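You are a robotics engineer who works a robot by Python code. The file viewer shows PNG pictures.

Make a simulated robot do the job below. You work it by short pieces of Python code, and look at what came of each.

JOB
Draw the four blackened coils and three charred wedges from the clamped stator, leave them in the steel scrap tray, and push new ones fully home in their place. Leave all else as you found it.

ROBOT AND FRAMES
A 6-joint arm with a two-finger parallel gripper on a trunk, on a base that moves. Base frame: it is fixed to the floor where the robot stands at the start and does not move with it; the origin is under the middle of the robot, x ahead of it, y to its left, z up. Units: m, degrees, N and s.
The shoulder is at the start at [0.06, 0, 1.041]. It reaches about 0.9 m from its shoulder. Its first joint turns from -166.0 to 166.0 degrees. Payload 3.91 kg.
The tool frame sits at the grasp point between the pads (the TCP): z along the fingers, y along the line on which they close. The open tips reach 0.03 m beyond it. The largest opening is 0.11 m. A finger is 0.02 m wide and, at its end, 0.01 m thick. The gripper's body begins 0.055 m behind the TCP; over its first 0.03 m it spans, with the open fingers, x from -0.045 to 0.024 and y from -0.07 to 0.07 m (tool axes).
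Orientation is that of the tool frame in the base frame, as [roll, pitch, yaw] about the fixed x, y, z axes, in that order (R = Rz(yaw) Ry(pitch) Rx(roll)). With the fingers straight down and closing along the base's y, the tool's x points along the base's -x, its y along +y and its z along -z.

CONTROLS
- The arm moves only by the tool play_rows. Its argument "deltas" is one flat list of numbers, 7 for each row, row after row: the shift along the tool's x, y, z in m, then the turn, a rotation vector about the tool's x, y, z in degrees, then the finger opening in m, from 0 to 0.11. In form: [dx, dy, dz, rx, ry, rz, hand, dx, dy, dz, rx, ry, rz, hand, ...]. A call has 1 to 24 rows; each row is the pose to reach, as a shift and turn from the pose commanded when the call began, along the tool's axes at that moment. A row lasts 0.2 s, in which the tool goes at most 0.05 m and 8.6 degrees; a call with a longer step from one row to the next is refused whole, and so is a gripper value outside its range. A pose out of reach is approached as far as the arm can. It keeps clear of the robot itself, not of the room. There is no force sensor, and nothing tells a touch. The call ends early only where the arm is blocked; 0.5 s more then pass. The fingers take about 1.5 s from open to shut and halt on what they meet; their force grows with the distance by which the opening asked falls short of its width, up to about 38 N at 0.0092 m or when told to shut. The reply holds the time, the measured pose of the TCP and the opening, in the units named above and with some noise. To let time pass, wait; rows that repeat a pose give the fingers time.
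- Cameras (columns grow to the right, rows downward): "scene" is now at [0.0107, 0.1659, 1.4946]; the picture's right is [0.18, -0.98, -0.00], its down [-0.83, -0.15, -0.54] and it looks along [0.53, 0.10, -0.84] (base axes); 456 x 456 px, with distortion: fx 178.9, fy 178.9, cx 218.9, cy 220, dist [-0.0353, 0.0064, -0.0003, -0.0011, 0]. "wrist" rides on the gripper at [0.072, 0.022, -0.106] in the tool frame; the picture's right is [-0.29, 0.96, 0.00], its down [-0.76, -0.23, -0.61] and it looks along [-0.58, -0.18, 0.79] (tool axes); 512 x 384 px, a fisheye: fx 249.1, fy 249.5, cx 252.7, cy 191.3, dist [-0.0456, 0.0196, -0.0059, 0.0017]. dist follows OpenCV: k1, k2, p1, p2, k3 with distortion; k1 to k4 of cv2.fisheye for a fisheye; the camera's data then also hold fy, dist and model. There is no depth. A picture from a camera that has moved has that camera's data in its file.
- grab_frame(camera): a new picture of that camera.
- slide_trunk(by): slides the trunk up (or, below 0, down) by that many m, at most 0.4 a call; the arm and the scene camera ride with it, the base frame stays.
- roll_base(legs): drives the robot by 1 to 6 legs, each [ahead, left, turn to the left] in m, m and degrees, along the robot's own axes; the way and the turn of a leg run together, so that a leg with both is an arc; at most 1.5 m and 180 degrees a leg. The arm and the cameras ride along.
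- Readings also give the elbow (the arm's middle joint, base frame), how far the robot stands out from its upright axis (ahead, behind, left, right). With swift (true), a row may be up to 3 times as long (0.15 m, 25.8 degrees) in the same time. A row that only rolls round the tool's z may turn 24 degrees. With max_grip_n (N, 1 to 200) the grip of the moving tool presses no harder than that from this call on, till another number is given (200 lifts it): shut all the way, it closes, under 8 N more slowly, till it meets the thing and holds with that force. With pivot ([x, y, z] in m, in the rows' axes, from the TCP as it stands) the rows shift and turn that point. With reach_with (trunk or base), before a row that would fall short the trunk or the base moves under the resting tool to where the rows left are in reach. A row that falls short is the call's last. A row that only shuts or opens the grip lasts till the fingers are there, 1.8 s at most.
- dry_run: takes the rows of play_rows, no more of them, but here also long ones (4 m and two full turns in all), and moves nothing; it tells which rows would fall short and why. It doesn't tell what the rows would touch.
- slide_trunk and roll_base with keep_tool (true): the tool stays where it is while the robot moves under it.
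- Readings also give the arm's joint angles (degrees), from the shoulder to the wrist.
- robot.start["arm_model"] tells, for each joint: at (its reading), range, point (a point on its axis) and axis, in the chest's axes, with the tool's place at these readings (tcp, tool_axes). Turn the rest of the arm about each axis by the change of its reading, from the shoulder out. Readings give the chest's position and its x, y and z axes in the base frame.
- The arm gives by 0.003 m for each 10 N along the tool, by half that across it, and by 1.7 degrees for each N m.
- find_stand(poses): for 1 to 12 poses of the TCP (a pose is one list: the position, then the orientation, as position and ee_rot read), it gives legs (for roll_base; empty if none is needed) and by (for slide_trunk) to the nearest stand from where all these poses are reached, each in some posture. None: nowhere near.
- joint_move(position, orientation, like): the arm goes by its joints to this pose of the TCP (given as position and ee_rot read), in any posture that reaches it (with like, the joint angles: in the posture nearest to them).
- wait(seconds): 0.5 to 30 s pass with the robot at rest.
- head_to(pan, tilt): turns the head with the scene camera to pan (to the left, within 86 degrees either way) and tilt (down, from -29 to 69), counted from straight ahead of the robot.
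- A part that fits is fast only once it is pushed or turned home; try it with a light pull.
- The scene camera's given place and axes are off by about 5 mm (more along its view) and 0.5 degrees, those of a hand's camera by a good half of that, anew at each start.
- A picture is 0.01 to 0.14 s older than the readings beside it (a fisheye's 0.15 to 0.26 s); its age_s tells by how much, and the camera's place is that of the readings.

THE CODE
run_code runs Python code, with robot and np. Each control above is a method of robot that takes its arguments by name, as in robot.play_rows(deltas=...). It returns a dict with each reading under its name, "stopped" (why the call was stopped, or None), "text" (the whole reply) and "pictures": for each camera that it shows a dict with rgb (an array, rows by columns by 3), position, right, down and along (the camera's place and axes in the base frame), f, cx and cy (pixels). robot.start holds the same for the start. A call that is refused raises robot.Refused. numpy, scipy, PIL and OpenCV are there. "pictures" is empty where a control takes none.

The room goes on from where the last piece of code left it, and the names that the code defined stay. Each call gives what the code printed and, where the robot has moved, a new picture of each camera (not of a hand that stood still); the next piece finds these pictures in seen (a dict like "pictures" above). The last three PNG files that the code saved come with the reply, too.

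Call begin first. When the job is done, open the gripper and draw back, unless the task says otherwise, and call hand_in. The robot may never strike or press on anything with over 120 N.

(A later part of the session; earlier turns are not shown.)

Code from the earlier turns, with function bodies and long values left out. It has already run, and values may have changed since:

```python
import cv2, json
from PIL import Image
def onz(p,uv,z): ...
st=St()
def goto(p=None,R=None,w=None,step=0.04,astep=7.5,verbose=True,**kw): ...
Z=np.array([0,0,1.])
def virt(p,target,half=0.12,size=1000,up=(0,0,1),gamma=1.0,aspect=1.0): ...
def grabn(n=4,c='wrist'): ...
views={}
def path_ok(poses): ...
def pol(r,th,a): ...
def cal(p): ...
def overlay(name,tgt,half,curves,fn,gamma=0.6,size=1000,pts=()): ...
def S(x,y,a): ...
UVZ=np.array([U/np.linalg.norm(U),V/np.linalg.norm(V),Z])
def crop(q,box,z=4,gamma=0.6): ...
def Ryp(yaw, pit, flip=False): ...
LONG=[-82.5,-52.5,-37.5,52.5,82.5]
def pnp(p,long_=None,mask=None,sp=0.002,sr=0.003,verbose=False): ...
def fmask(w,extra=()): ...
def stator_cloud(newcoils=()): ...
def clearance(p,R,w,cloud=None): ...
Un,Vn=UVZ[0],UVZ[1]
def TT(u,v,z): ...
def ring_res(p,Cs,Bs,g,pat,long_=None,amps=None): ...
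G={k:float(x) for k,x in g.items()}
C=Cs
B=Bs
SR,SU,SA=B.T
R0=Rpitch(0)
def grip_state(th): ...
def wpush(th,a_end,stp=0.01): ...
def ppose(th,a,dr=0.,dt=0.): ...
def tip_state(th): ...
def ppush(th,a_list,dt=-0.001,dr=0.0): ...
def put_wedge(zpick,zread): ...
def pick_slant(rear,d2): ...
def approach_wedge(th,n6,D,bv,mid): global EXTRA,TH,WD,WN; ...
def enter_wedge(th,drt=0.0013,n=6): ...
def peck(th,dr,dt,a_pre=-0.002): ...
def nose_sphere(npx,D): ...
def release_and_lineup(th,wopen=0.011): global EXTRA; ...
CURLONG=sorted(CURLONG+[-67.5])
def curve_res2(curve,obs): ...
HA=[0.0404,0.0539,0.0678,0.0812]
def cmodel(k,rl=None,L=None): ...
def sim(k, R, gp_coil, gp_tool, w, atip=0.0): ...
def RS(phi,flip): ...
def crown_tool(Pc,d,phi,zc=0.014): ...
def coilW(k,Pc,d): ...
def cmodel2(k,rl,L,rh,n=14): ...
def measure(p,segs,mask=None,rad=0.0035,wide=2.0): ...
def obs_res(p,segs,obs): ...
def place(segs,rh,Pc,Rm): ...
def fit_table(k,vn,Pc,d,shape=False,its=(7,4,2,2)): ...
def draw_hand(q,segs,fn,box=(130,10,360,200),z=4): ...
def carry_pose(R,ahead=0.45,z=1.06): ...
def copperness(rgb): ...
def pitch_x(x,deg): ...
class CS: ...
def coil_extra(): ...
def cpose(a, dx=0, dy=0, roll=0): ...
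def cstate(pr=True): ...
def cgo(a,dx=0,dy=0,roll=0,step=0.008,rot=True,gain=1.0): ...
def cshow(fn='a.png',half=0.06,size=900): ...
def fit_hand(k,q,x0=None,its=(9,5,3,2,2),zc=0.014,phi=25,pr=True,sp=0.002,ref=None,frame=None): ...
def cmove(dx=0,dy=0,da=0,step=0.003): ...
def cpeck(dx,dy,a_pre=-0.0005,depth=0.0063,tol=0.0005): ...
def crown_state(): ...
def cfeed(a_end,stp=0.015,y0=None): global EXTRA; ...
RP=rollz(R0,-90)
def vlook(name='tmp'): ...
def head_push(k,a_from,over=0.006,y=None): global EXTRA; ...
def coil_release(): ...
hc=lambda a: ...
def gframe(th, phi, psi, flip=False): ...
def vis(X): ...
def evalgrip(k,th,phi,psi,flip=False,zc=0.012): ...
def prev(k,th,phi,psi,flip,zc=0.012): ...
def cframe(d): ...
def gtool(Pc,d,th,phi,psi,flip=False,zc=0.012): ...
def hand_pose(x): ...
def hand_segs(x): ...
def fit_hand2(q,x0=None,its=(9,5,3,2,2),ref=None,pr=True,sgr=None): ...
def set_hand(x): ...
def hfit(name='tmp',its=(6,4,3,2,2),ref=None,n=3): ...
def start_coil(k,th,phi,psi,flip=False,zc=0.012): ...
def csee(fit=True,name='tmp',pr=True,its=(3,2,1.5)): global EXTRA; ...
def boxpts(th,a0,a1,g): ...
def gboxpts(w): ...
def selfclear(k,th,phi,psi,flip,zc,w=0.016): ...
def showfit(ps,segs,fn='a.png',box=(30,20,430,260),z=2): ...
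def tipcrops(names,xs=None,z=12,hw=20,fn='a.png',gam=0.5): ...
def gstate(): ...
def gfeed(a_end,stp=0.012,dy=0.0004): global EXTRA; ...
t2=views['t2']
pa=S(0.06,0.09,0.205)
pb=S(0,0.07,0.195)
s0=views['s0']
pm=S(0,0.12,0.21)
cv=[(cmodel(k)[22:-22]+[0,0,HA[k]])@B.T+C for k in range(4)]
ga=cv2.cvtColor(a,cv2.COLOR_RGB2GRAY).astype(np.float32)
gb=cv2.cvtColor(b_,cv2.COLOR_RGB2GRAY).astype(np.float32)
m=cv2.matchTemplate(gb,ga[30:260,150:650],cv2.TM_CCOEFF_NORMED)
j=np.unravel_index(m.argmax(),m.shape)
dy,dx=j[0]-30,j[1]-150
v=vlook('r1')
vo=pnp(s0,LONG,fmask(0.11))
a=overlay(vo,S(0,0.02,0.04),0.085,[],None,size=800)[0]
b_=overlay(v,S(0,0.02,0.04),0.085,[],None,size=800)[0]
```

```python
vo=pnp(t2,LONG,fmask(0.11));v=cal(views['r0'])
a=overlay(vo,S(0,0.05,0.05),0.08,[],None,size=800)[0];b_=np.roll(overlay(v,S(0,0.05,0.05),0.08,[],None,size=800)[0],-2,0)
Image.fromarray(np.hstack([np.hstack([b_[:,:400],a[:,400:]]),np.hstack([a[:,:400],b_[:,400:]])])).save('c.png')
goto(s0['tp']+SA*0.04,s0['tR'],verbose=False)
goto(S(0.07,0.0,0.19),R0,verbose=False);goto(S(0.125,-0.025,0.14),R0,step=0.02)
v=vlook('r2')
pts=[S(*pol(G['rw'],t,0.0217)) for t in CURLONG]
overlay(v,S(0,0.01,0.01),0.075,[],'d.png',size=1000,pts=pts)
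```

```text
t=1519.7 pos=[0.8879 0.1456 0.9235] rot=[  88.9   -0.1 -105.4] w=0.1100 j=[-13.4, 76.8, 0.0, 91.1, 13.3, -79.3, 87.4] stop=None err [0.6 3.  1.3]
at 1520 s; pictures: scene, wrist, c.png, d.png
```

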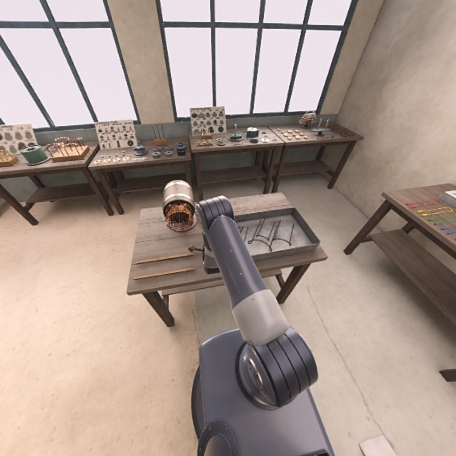

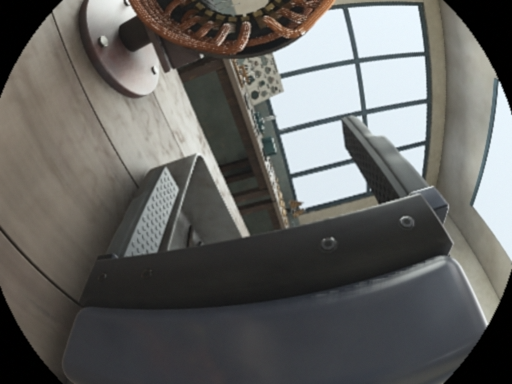

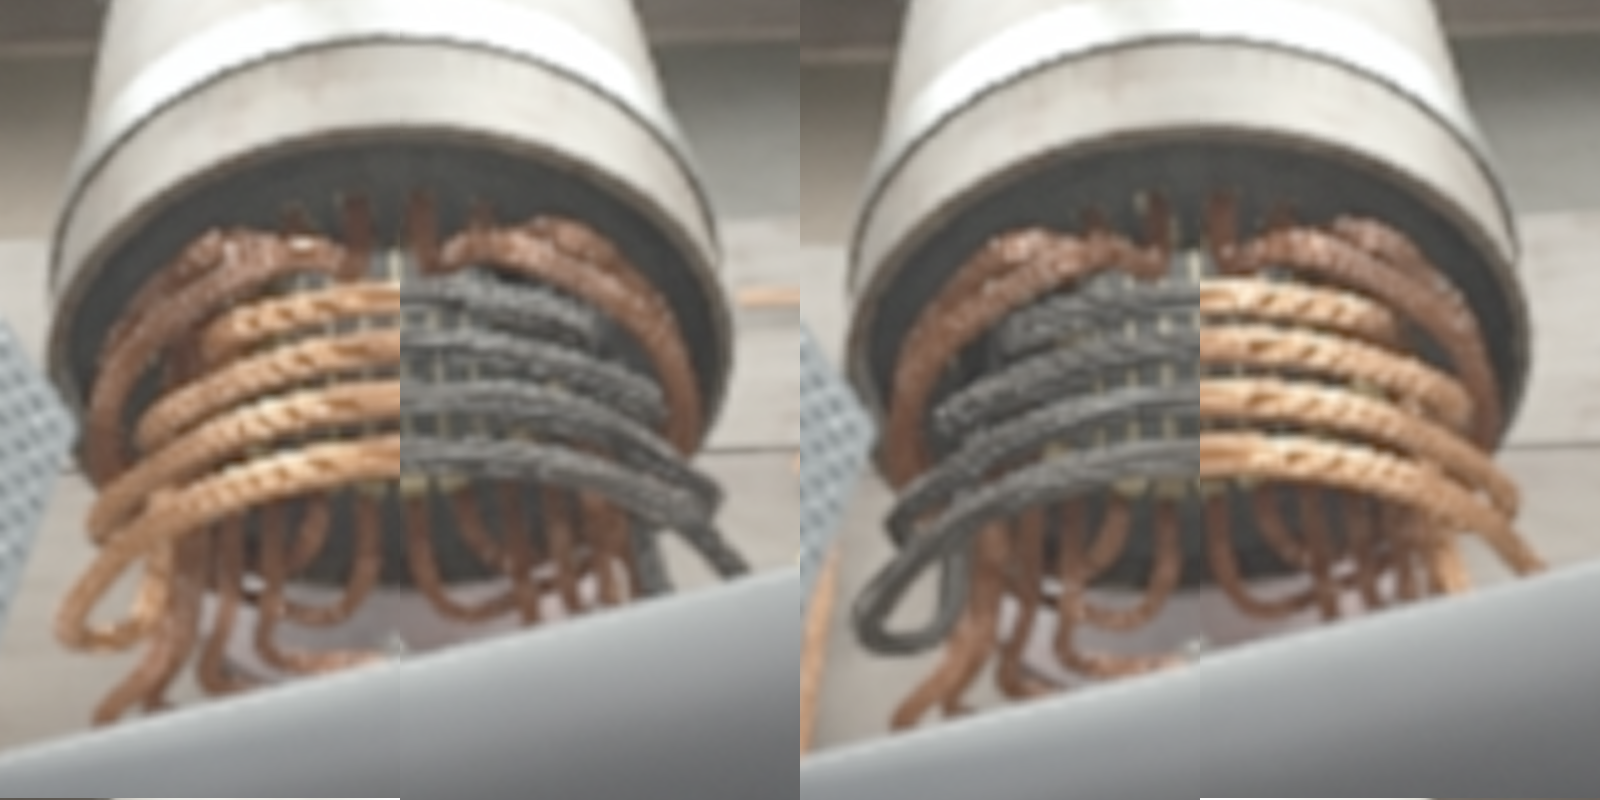

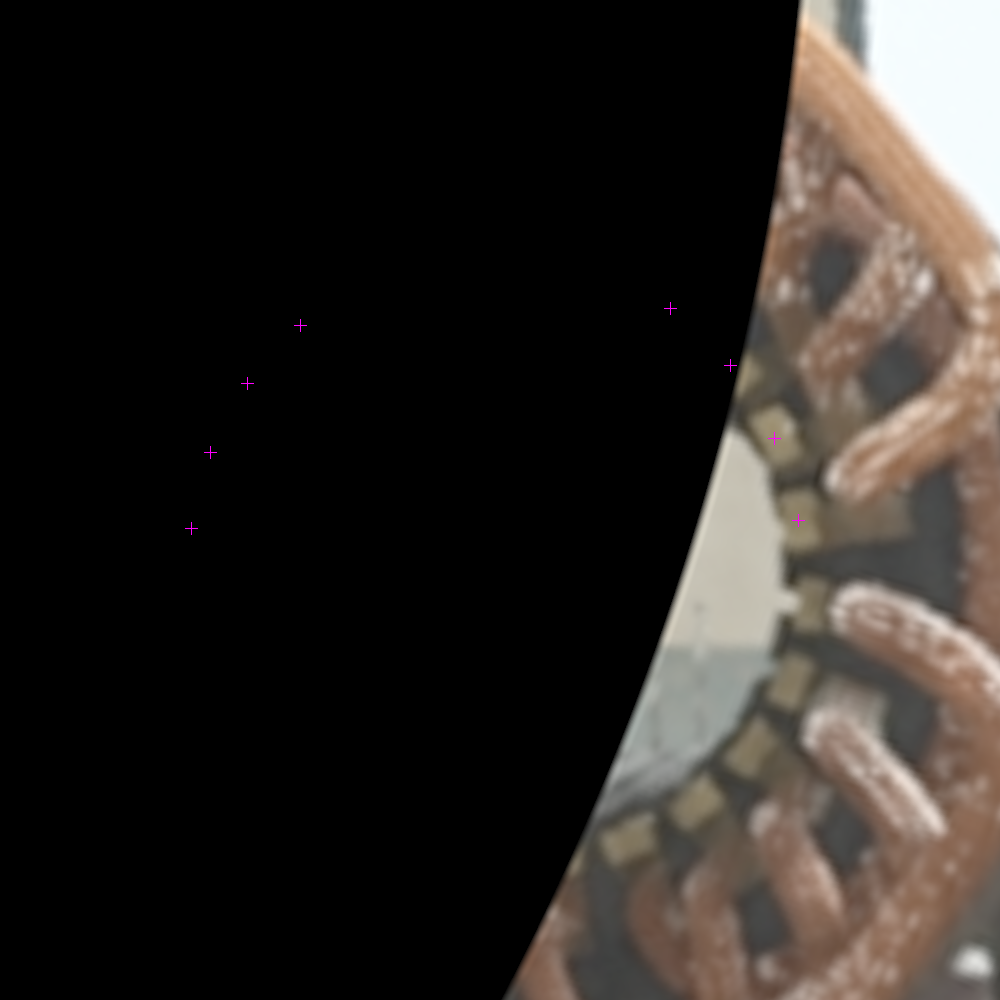

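```python
goto(st.p+Z*0.06-Vn*0.02,step=0.01,verbose=False)
goto(s0['tp']+SA*0.04,s0['tR'],verbose=False);goto(s0['tp'],s0['tR'],step=0.02)
sc=grabn(3,'scene')
print(np.round(UVZ@onz(sc,np.array([211,226.]),0.857),3),np.round(UVZ@onz(sc,np.array([320,243.]),0.857),3))
Image.fromarray(crop(sc,(120,170,340,300),6,1.0)).save('a.png')
v2=vlook('r3');v1=views['r1_v']
a=virt(v1,TT(0.68,0.43,0.84),0.12,700,gamma=0.7)['rgb'];b_=virt(v2,TT(0.68,0.43,0.84),0.12,700,gamma=0.7)['rgb']
Image.fromarray(np.hstack([a,b_])).save('b.png')
```

```text
t=1525.8 pos=[ 0.8464 -0.0567  1.0292] rot=[  90.2    0.  -124.8] w=0.1100 j=[-44.1, 68.1, 0.0, 71.5, 69.0, -72.8, 52.8] stop=None err [ 3.2 -0.6 -0.8]
[0.741 0.399 0.857] [0.976 0.952 0.857]
at 1526 s; pictures: scene, wrist, a.png, b.png
```

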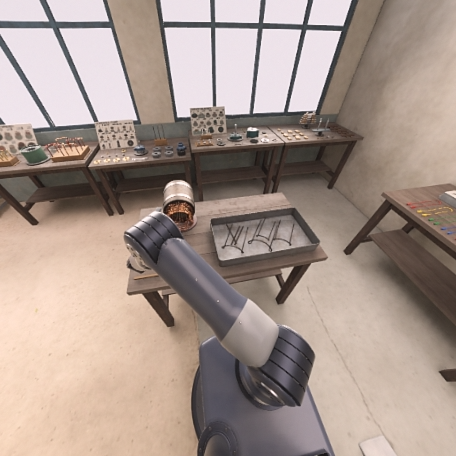

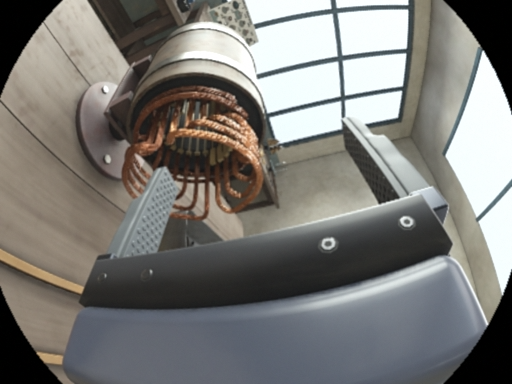

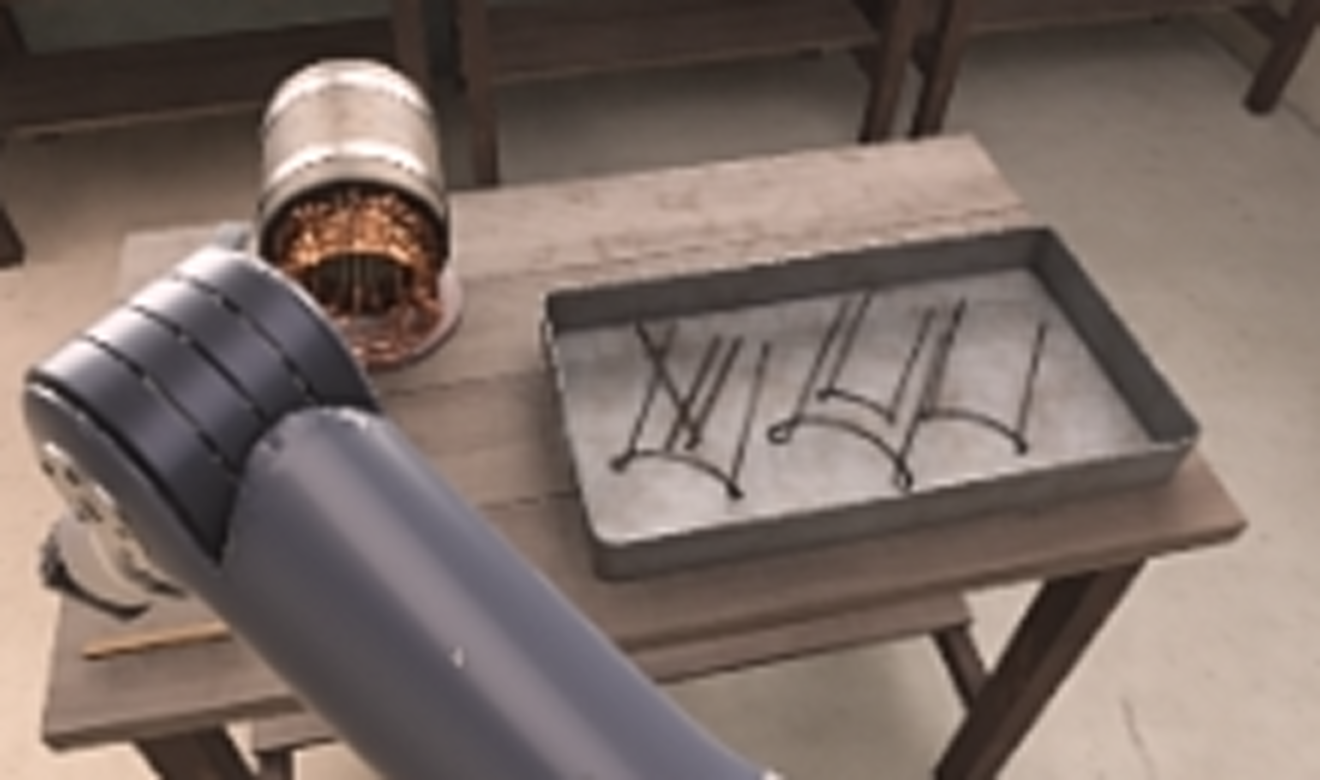

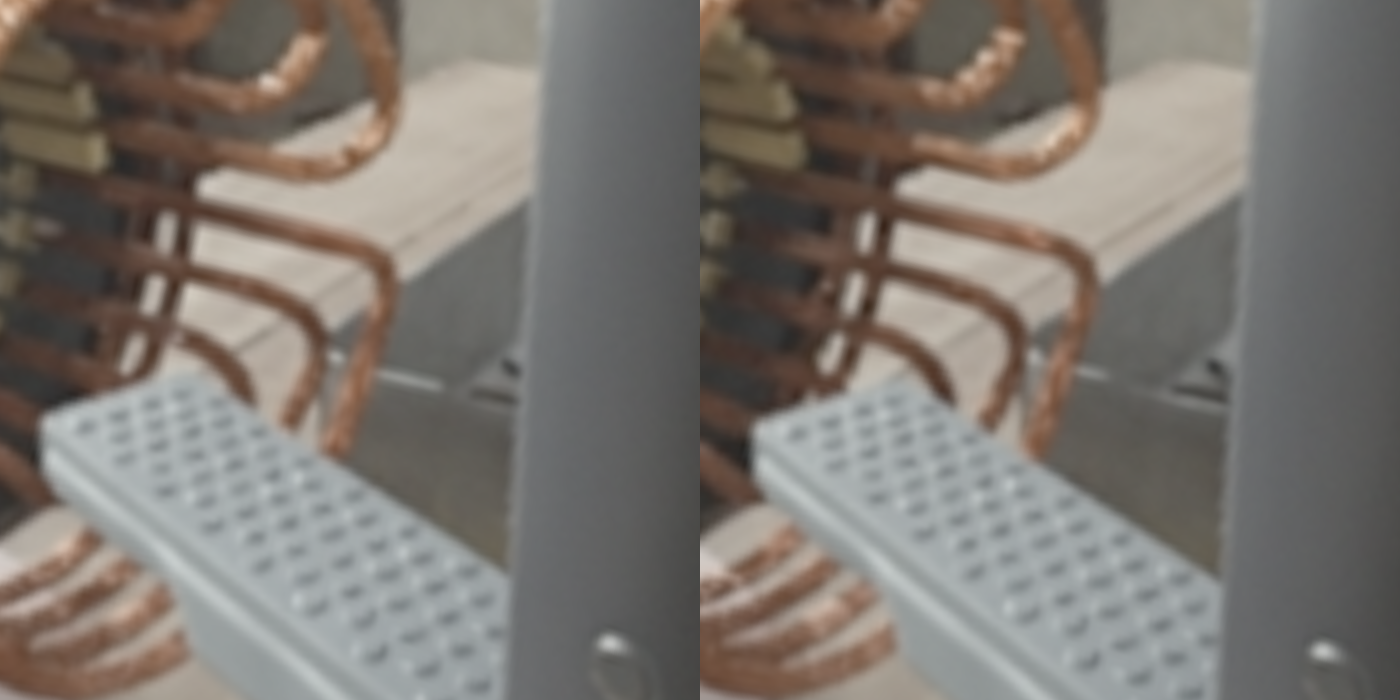

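```python
Rv=Ryp(-55,0);pv=S(0.08,0.045,0.17)
print(clearance(pv,Rv,0.11,stator_cloud((0,1,2,3))),[np.round((P@Rv.T+pv)[:,2].min(),3) for P in gboxpts(0.11)])
assert path_ok([(S(-0.03,0.07,0.2),R0),(S(0.08,0.06,0.2),Rv),(pv,Rv)])
goto(S(-0.03,0.07,0.2),R0,verbose=False);goto(S(0.08,0.06,0.2),Rv,verbose=False);goto(pv,Rv,step=0.015)
v=vlook('r4')
overlay(v,S(0,0.01,0.02),0.075,[],'d.png',size=1000,pts=pts)
```

```text
[115 144 186  64  75  80  93] [np.float64(0.922), np.float64(0.927), np.float64(0.987), np.float64(0.926), np.float64(0.919), np.float64(1.047), np.float64(1.047)]
[-38.1  62.3   0.   96.5  39.5 -74.2  76.8]
[  4.4  63.7   0.   94.7 -62.2 -79.6 109. ]
[  4.1  67.4   0.   87.6 -62.5 -78.  112. ]
min |j5| 71.6
t=1531.0 pos=[0.9052 0.0901 0.9932] rot=[ 89.8   0.  -49.7] w=0.1100 j=[3.9, 67.5, 0.0, 87.9, -62.3, -78.2, 111.8] stop=None err [ 0.  -0.9  1.4]
at 1532 s; pictures: scene, wrist, d.png
```

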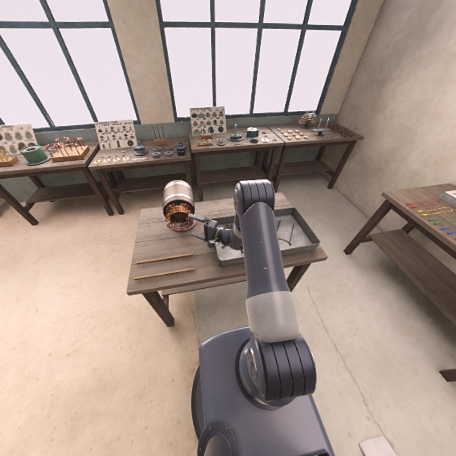

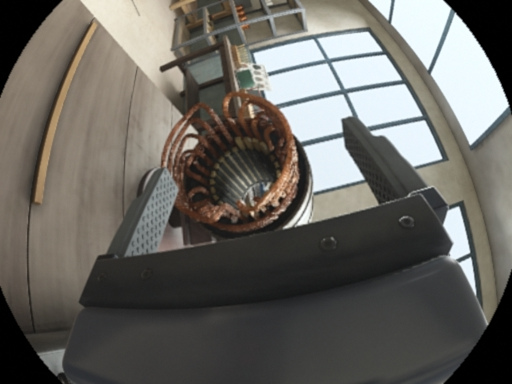

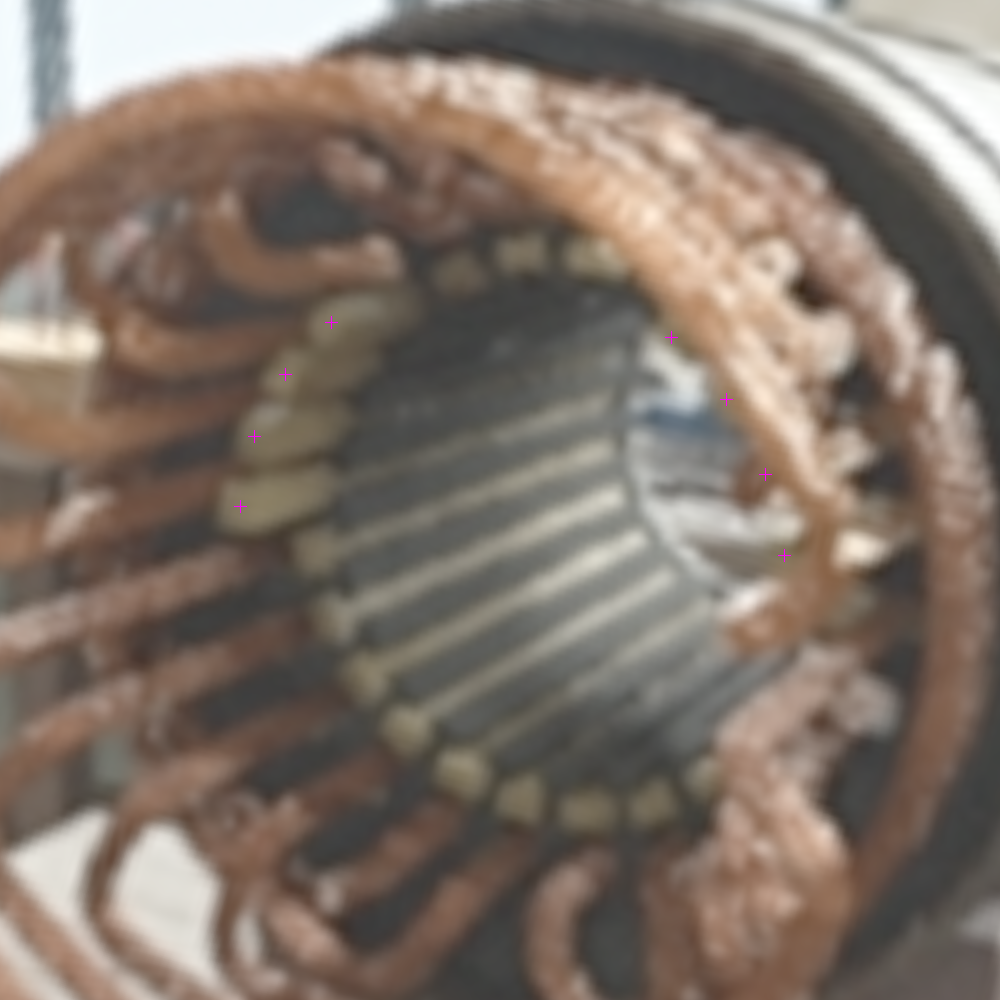

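```python
goto(S(0.08,0.06,0.2),Rv,verbose=False);goto(S(-0.035,0.0,0.17),R0,step=0.02,verbose=False)
v=vlook('r5');overlay(v,S(0,0.01,0.02),0.075,[],'d.png',size=1000,pts=pts)
goto(S(-0.02,0.08,0.22),R0,step=0.02,verbose=False)
p=carry_pose(R0,0.42,1.22);assert path_ok([(p,R0)])
goto(p,R0,w=0.11)
r=robot.head_to(pan=10,tilt=45);r=robot.wait(seconds=2);print(r['width'],UVZ@np.array(r['position']))
sc=grabn(3,'scene');Image.fromarray(crop(sc,(120,160,380,320),5,1.0)).save('a.png')
```

```text
[  0.    3.1   0.  141.9  -0.4 -55.9  90.4]
min |j5| 55.9
t=1540.5 pos=[1.1242 0.1693 1.22  ] rot=[  89.4   -0.2 -105.3] w=0.1100 j=[-0.9, 2.5, 0.0, 141.7, 0.6, -54.8, 90.0] stop=None err [-1.1 -3.   0. ]
0.11 [1.0445 0.4498 1.2198]
at 1544 s; pictures: scene, wrist, d.png, a.png
```

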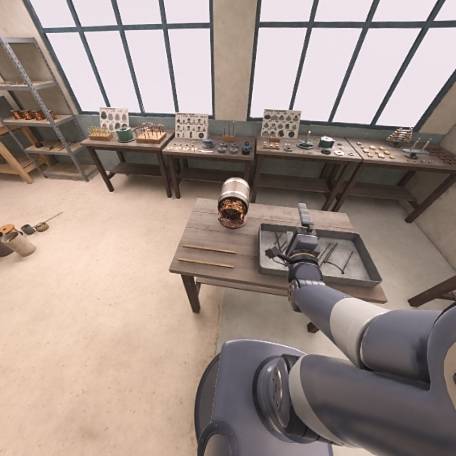

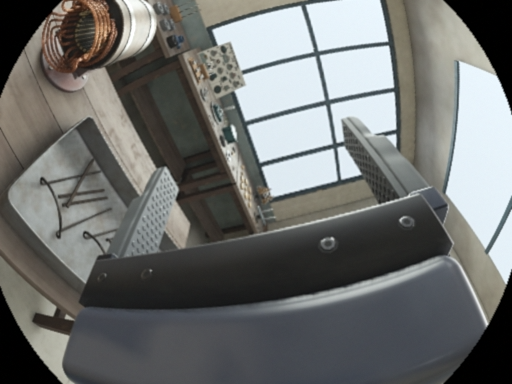

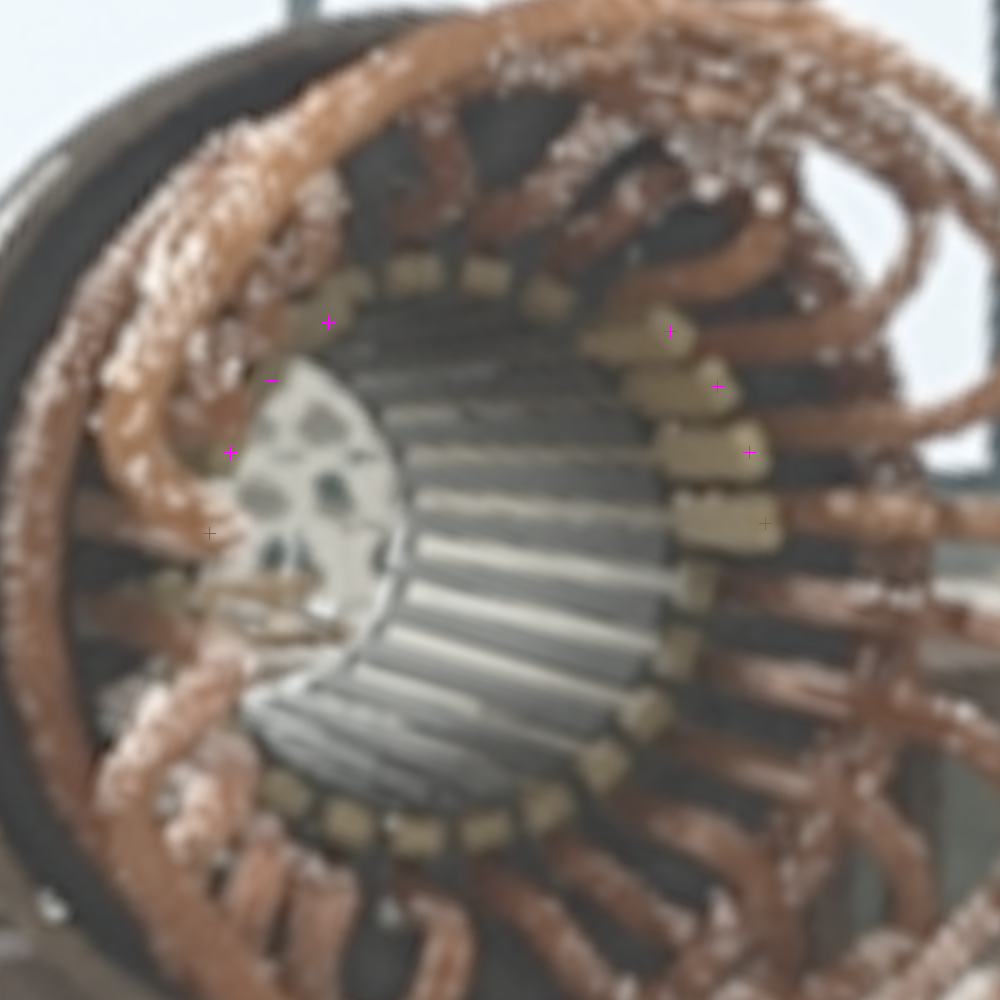

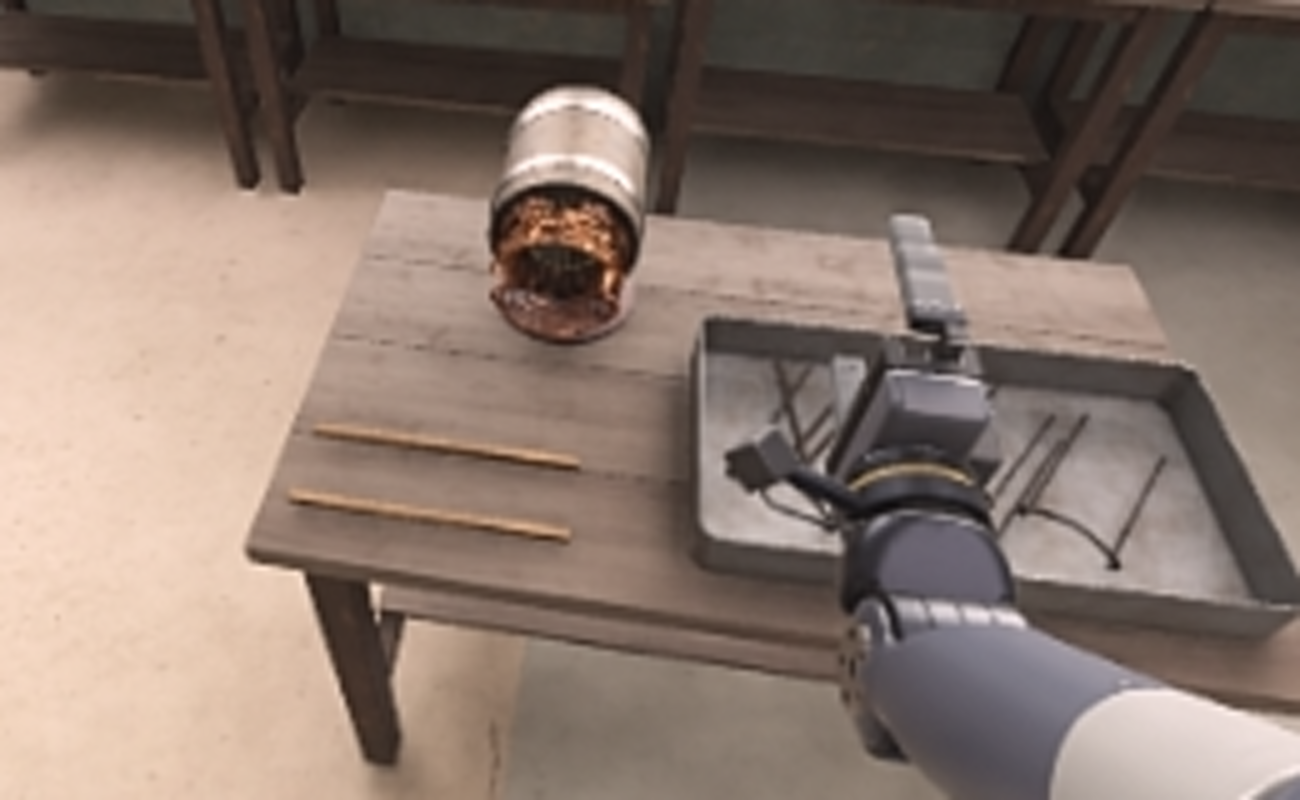

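Request:
hand_in()

```text
Handed in.
```

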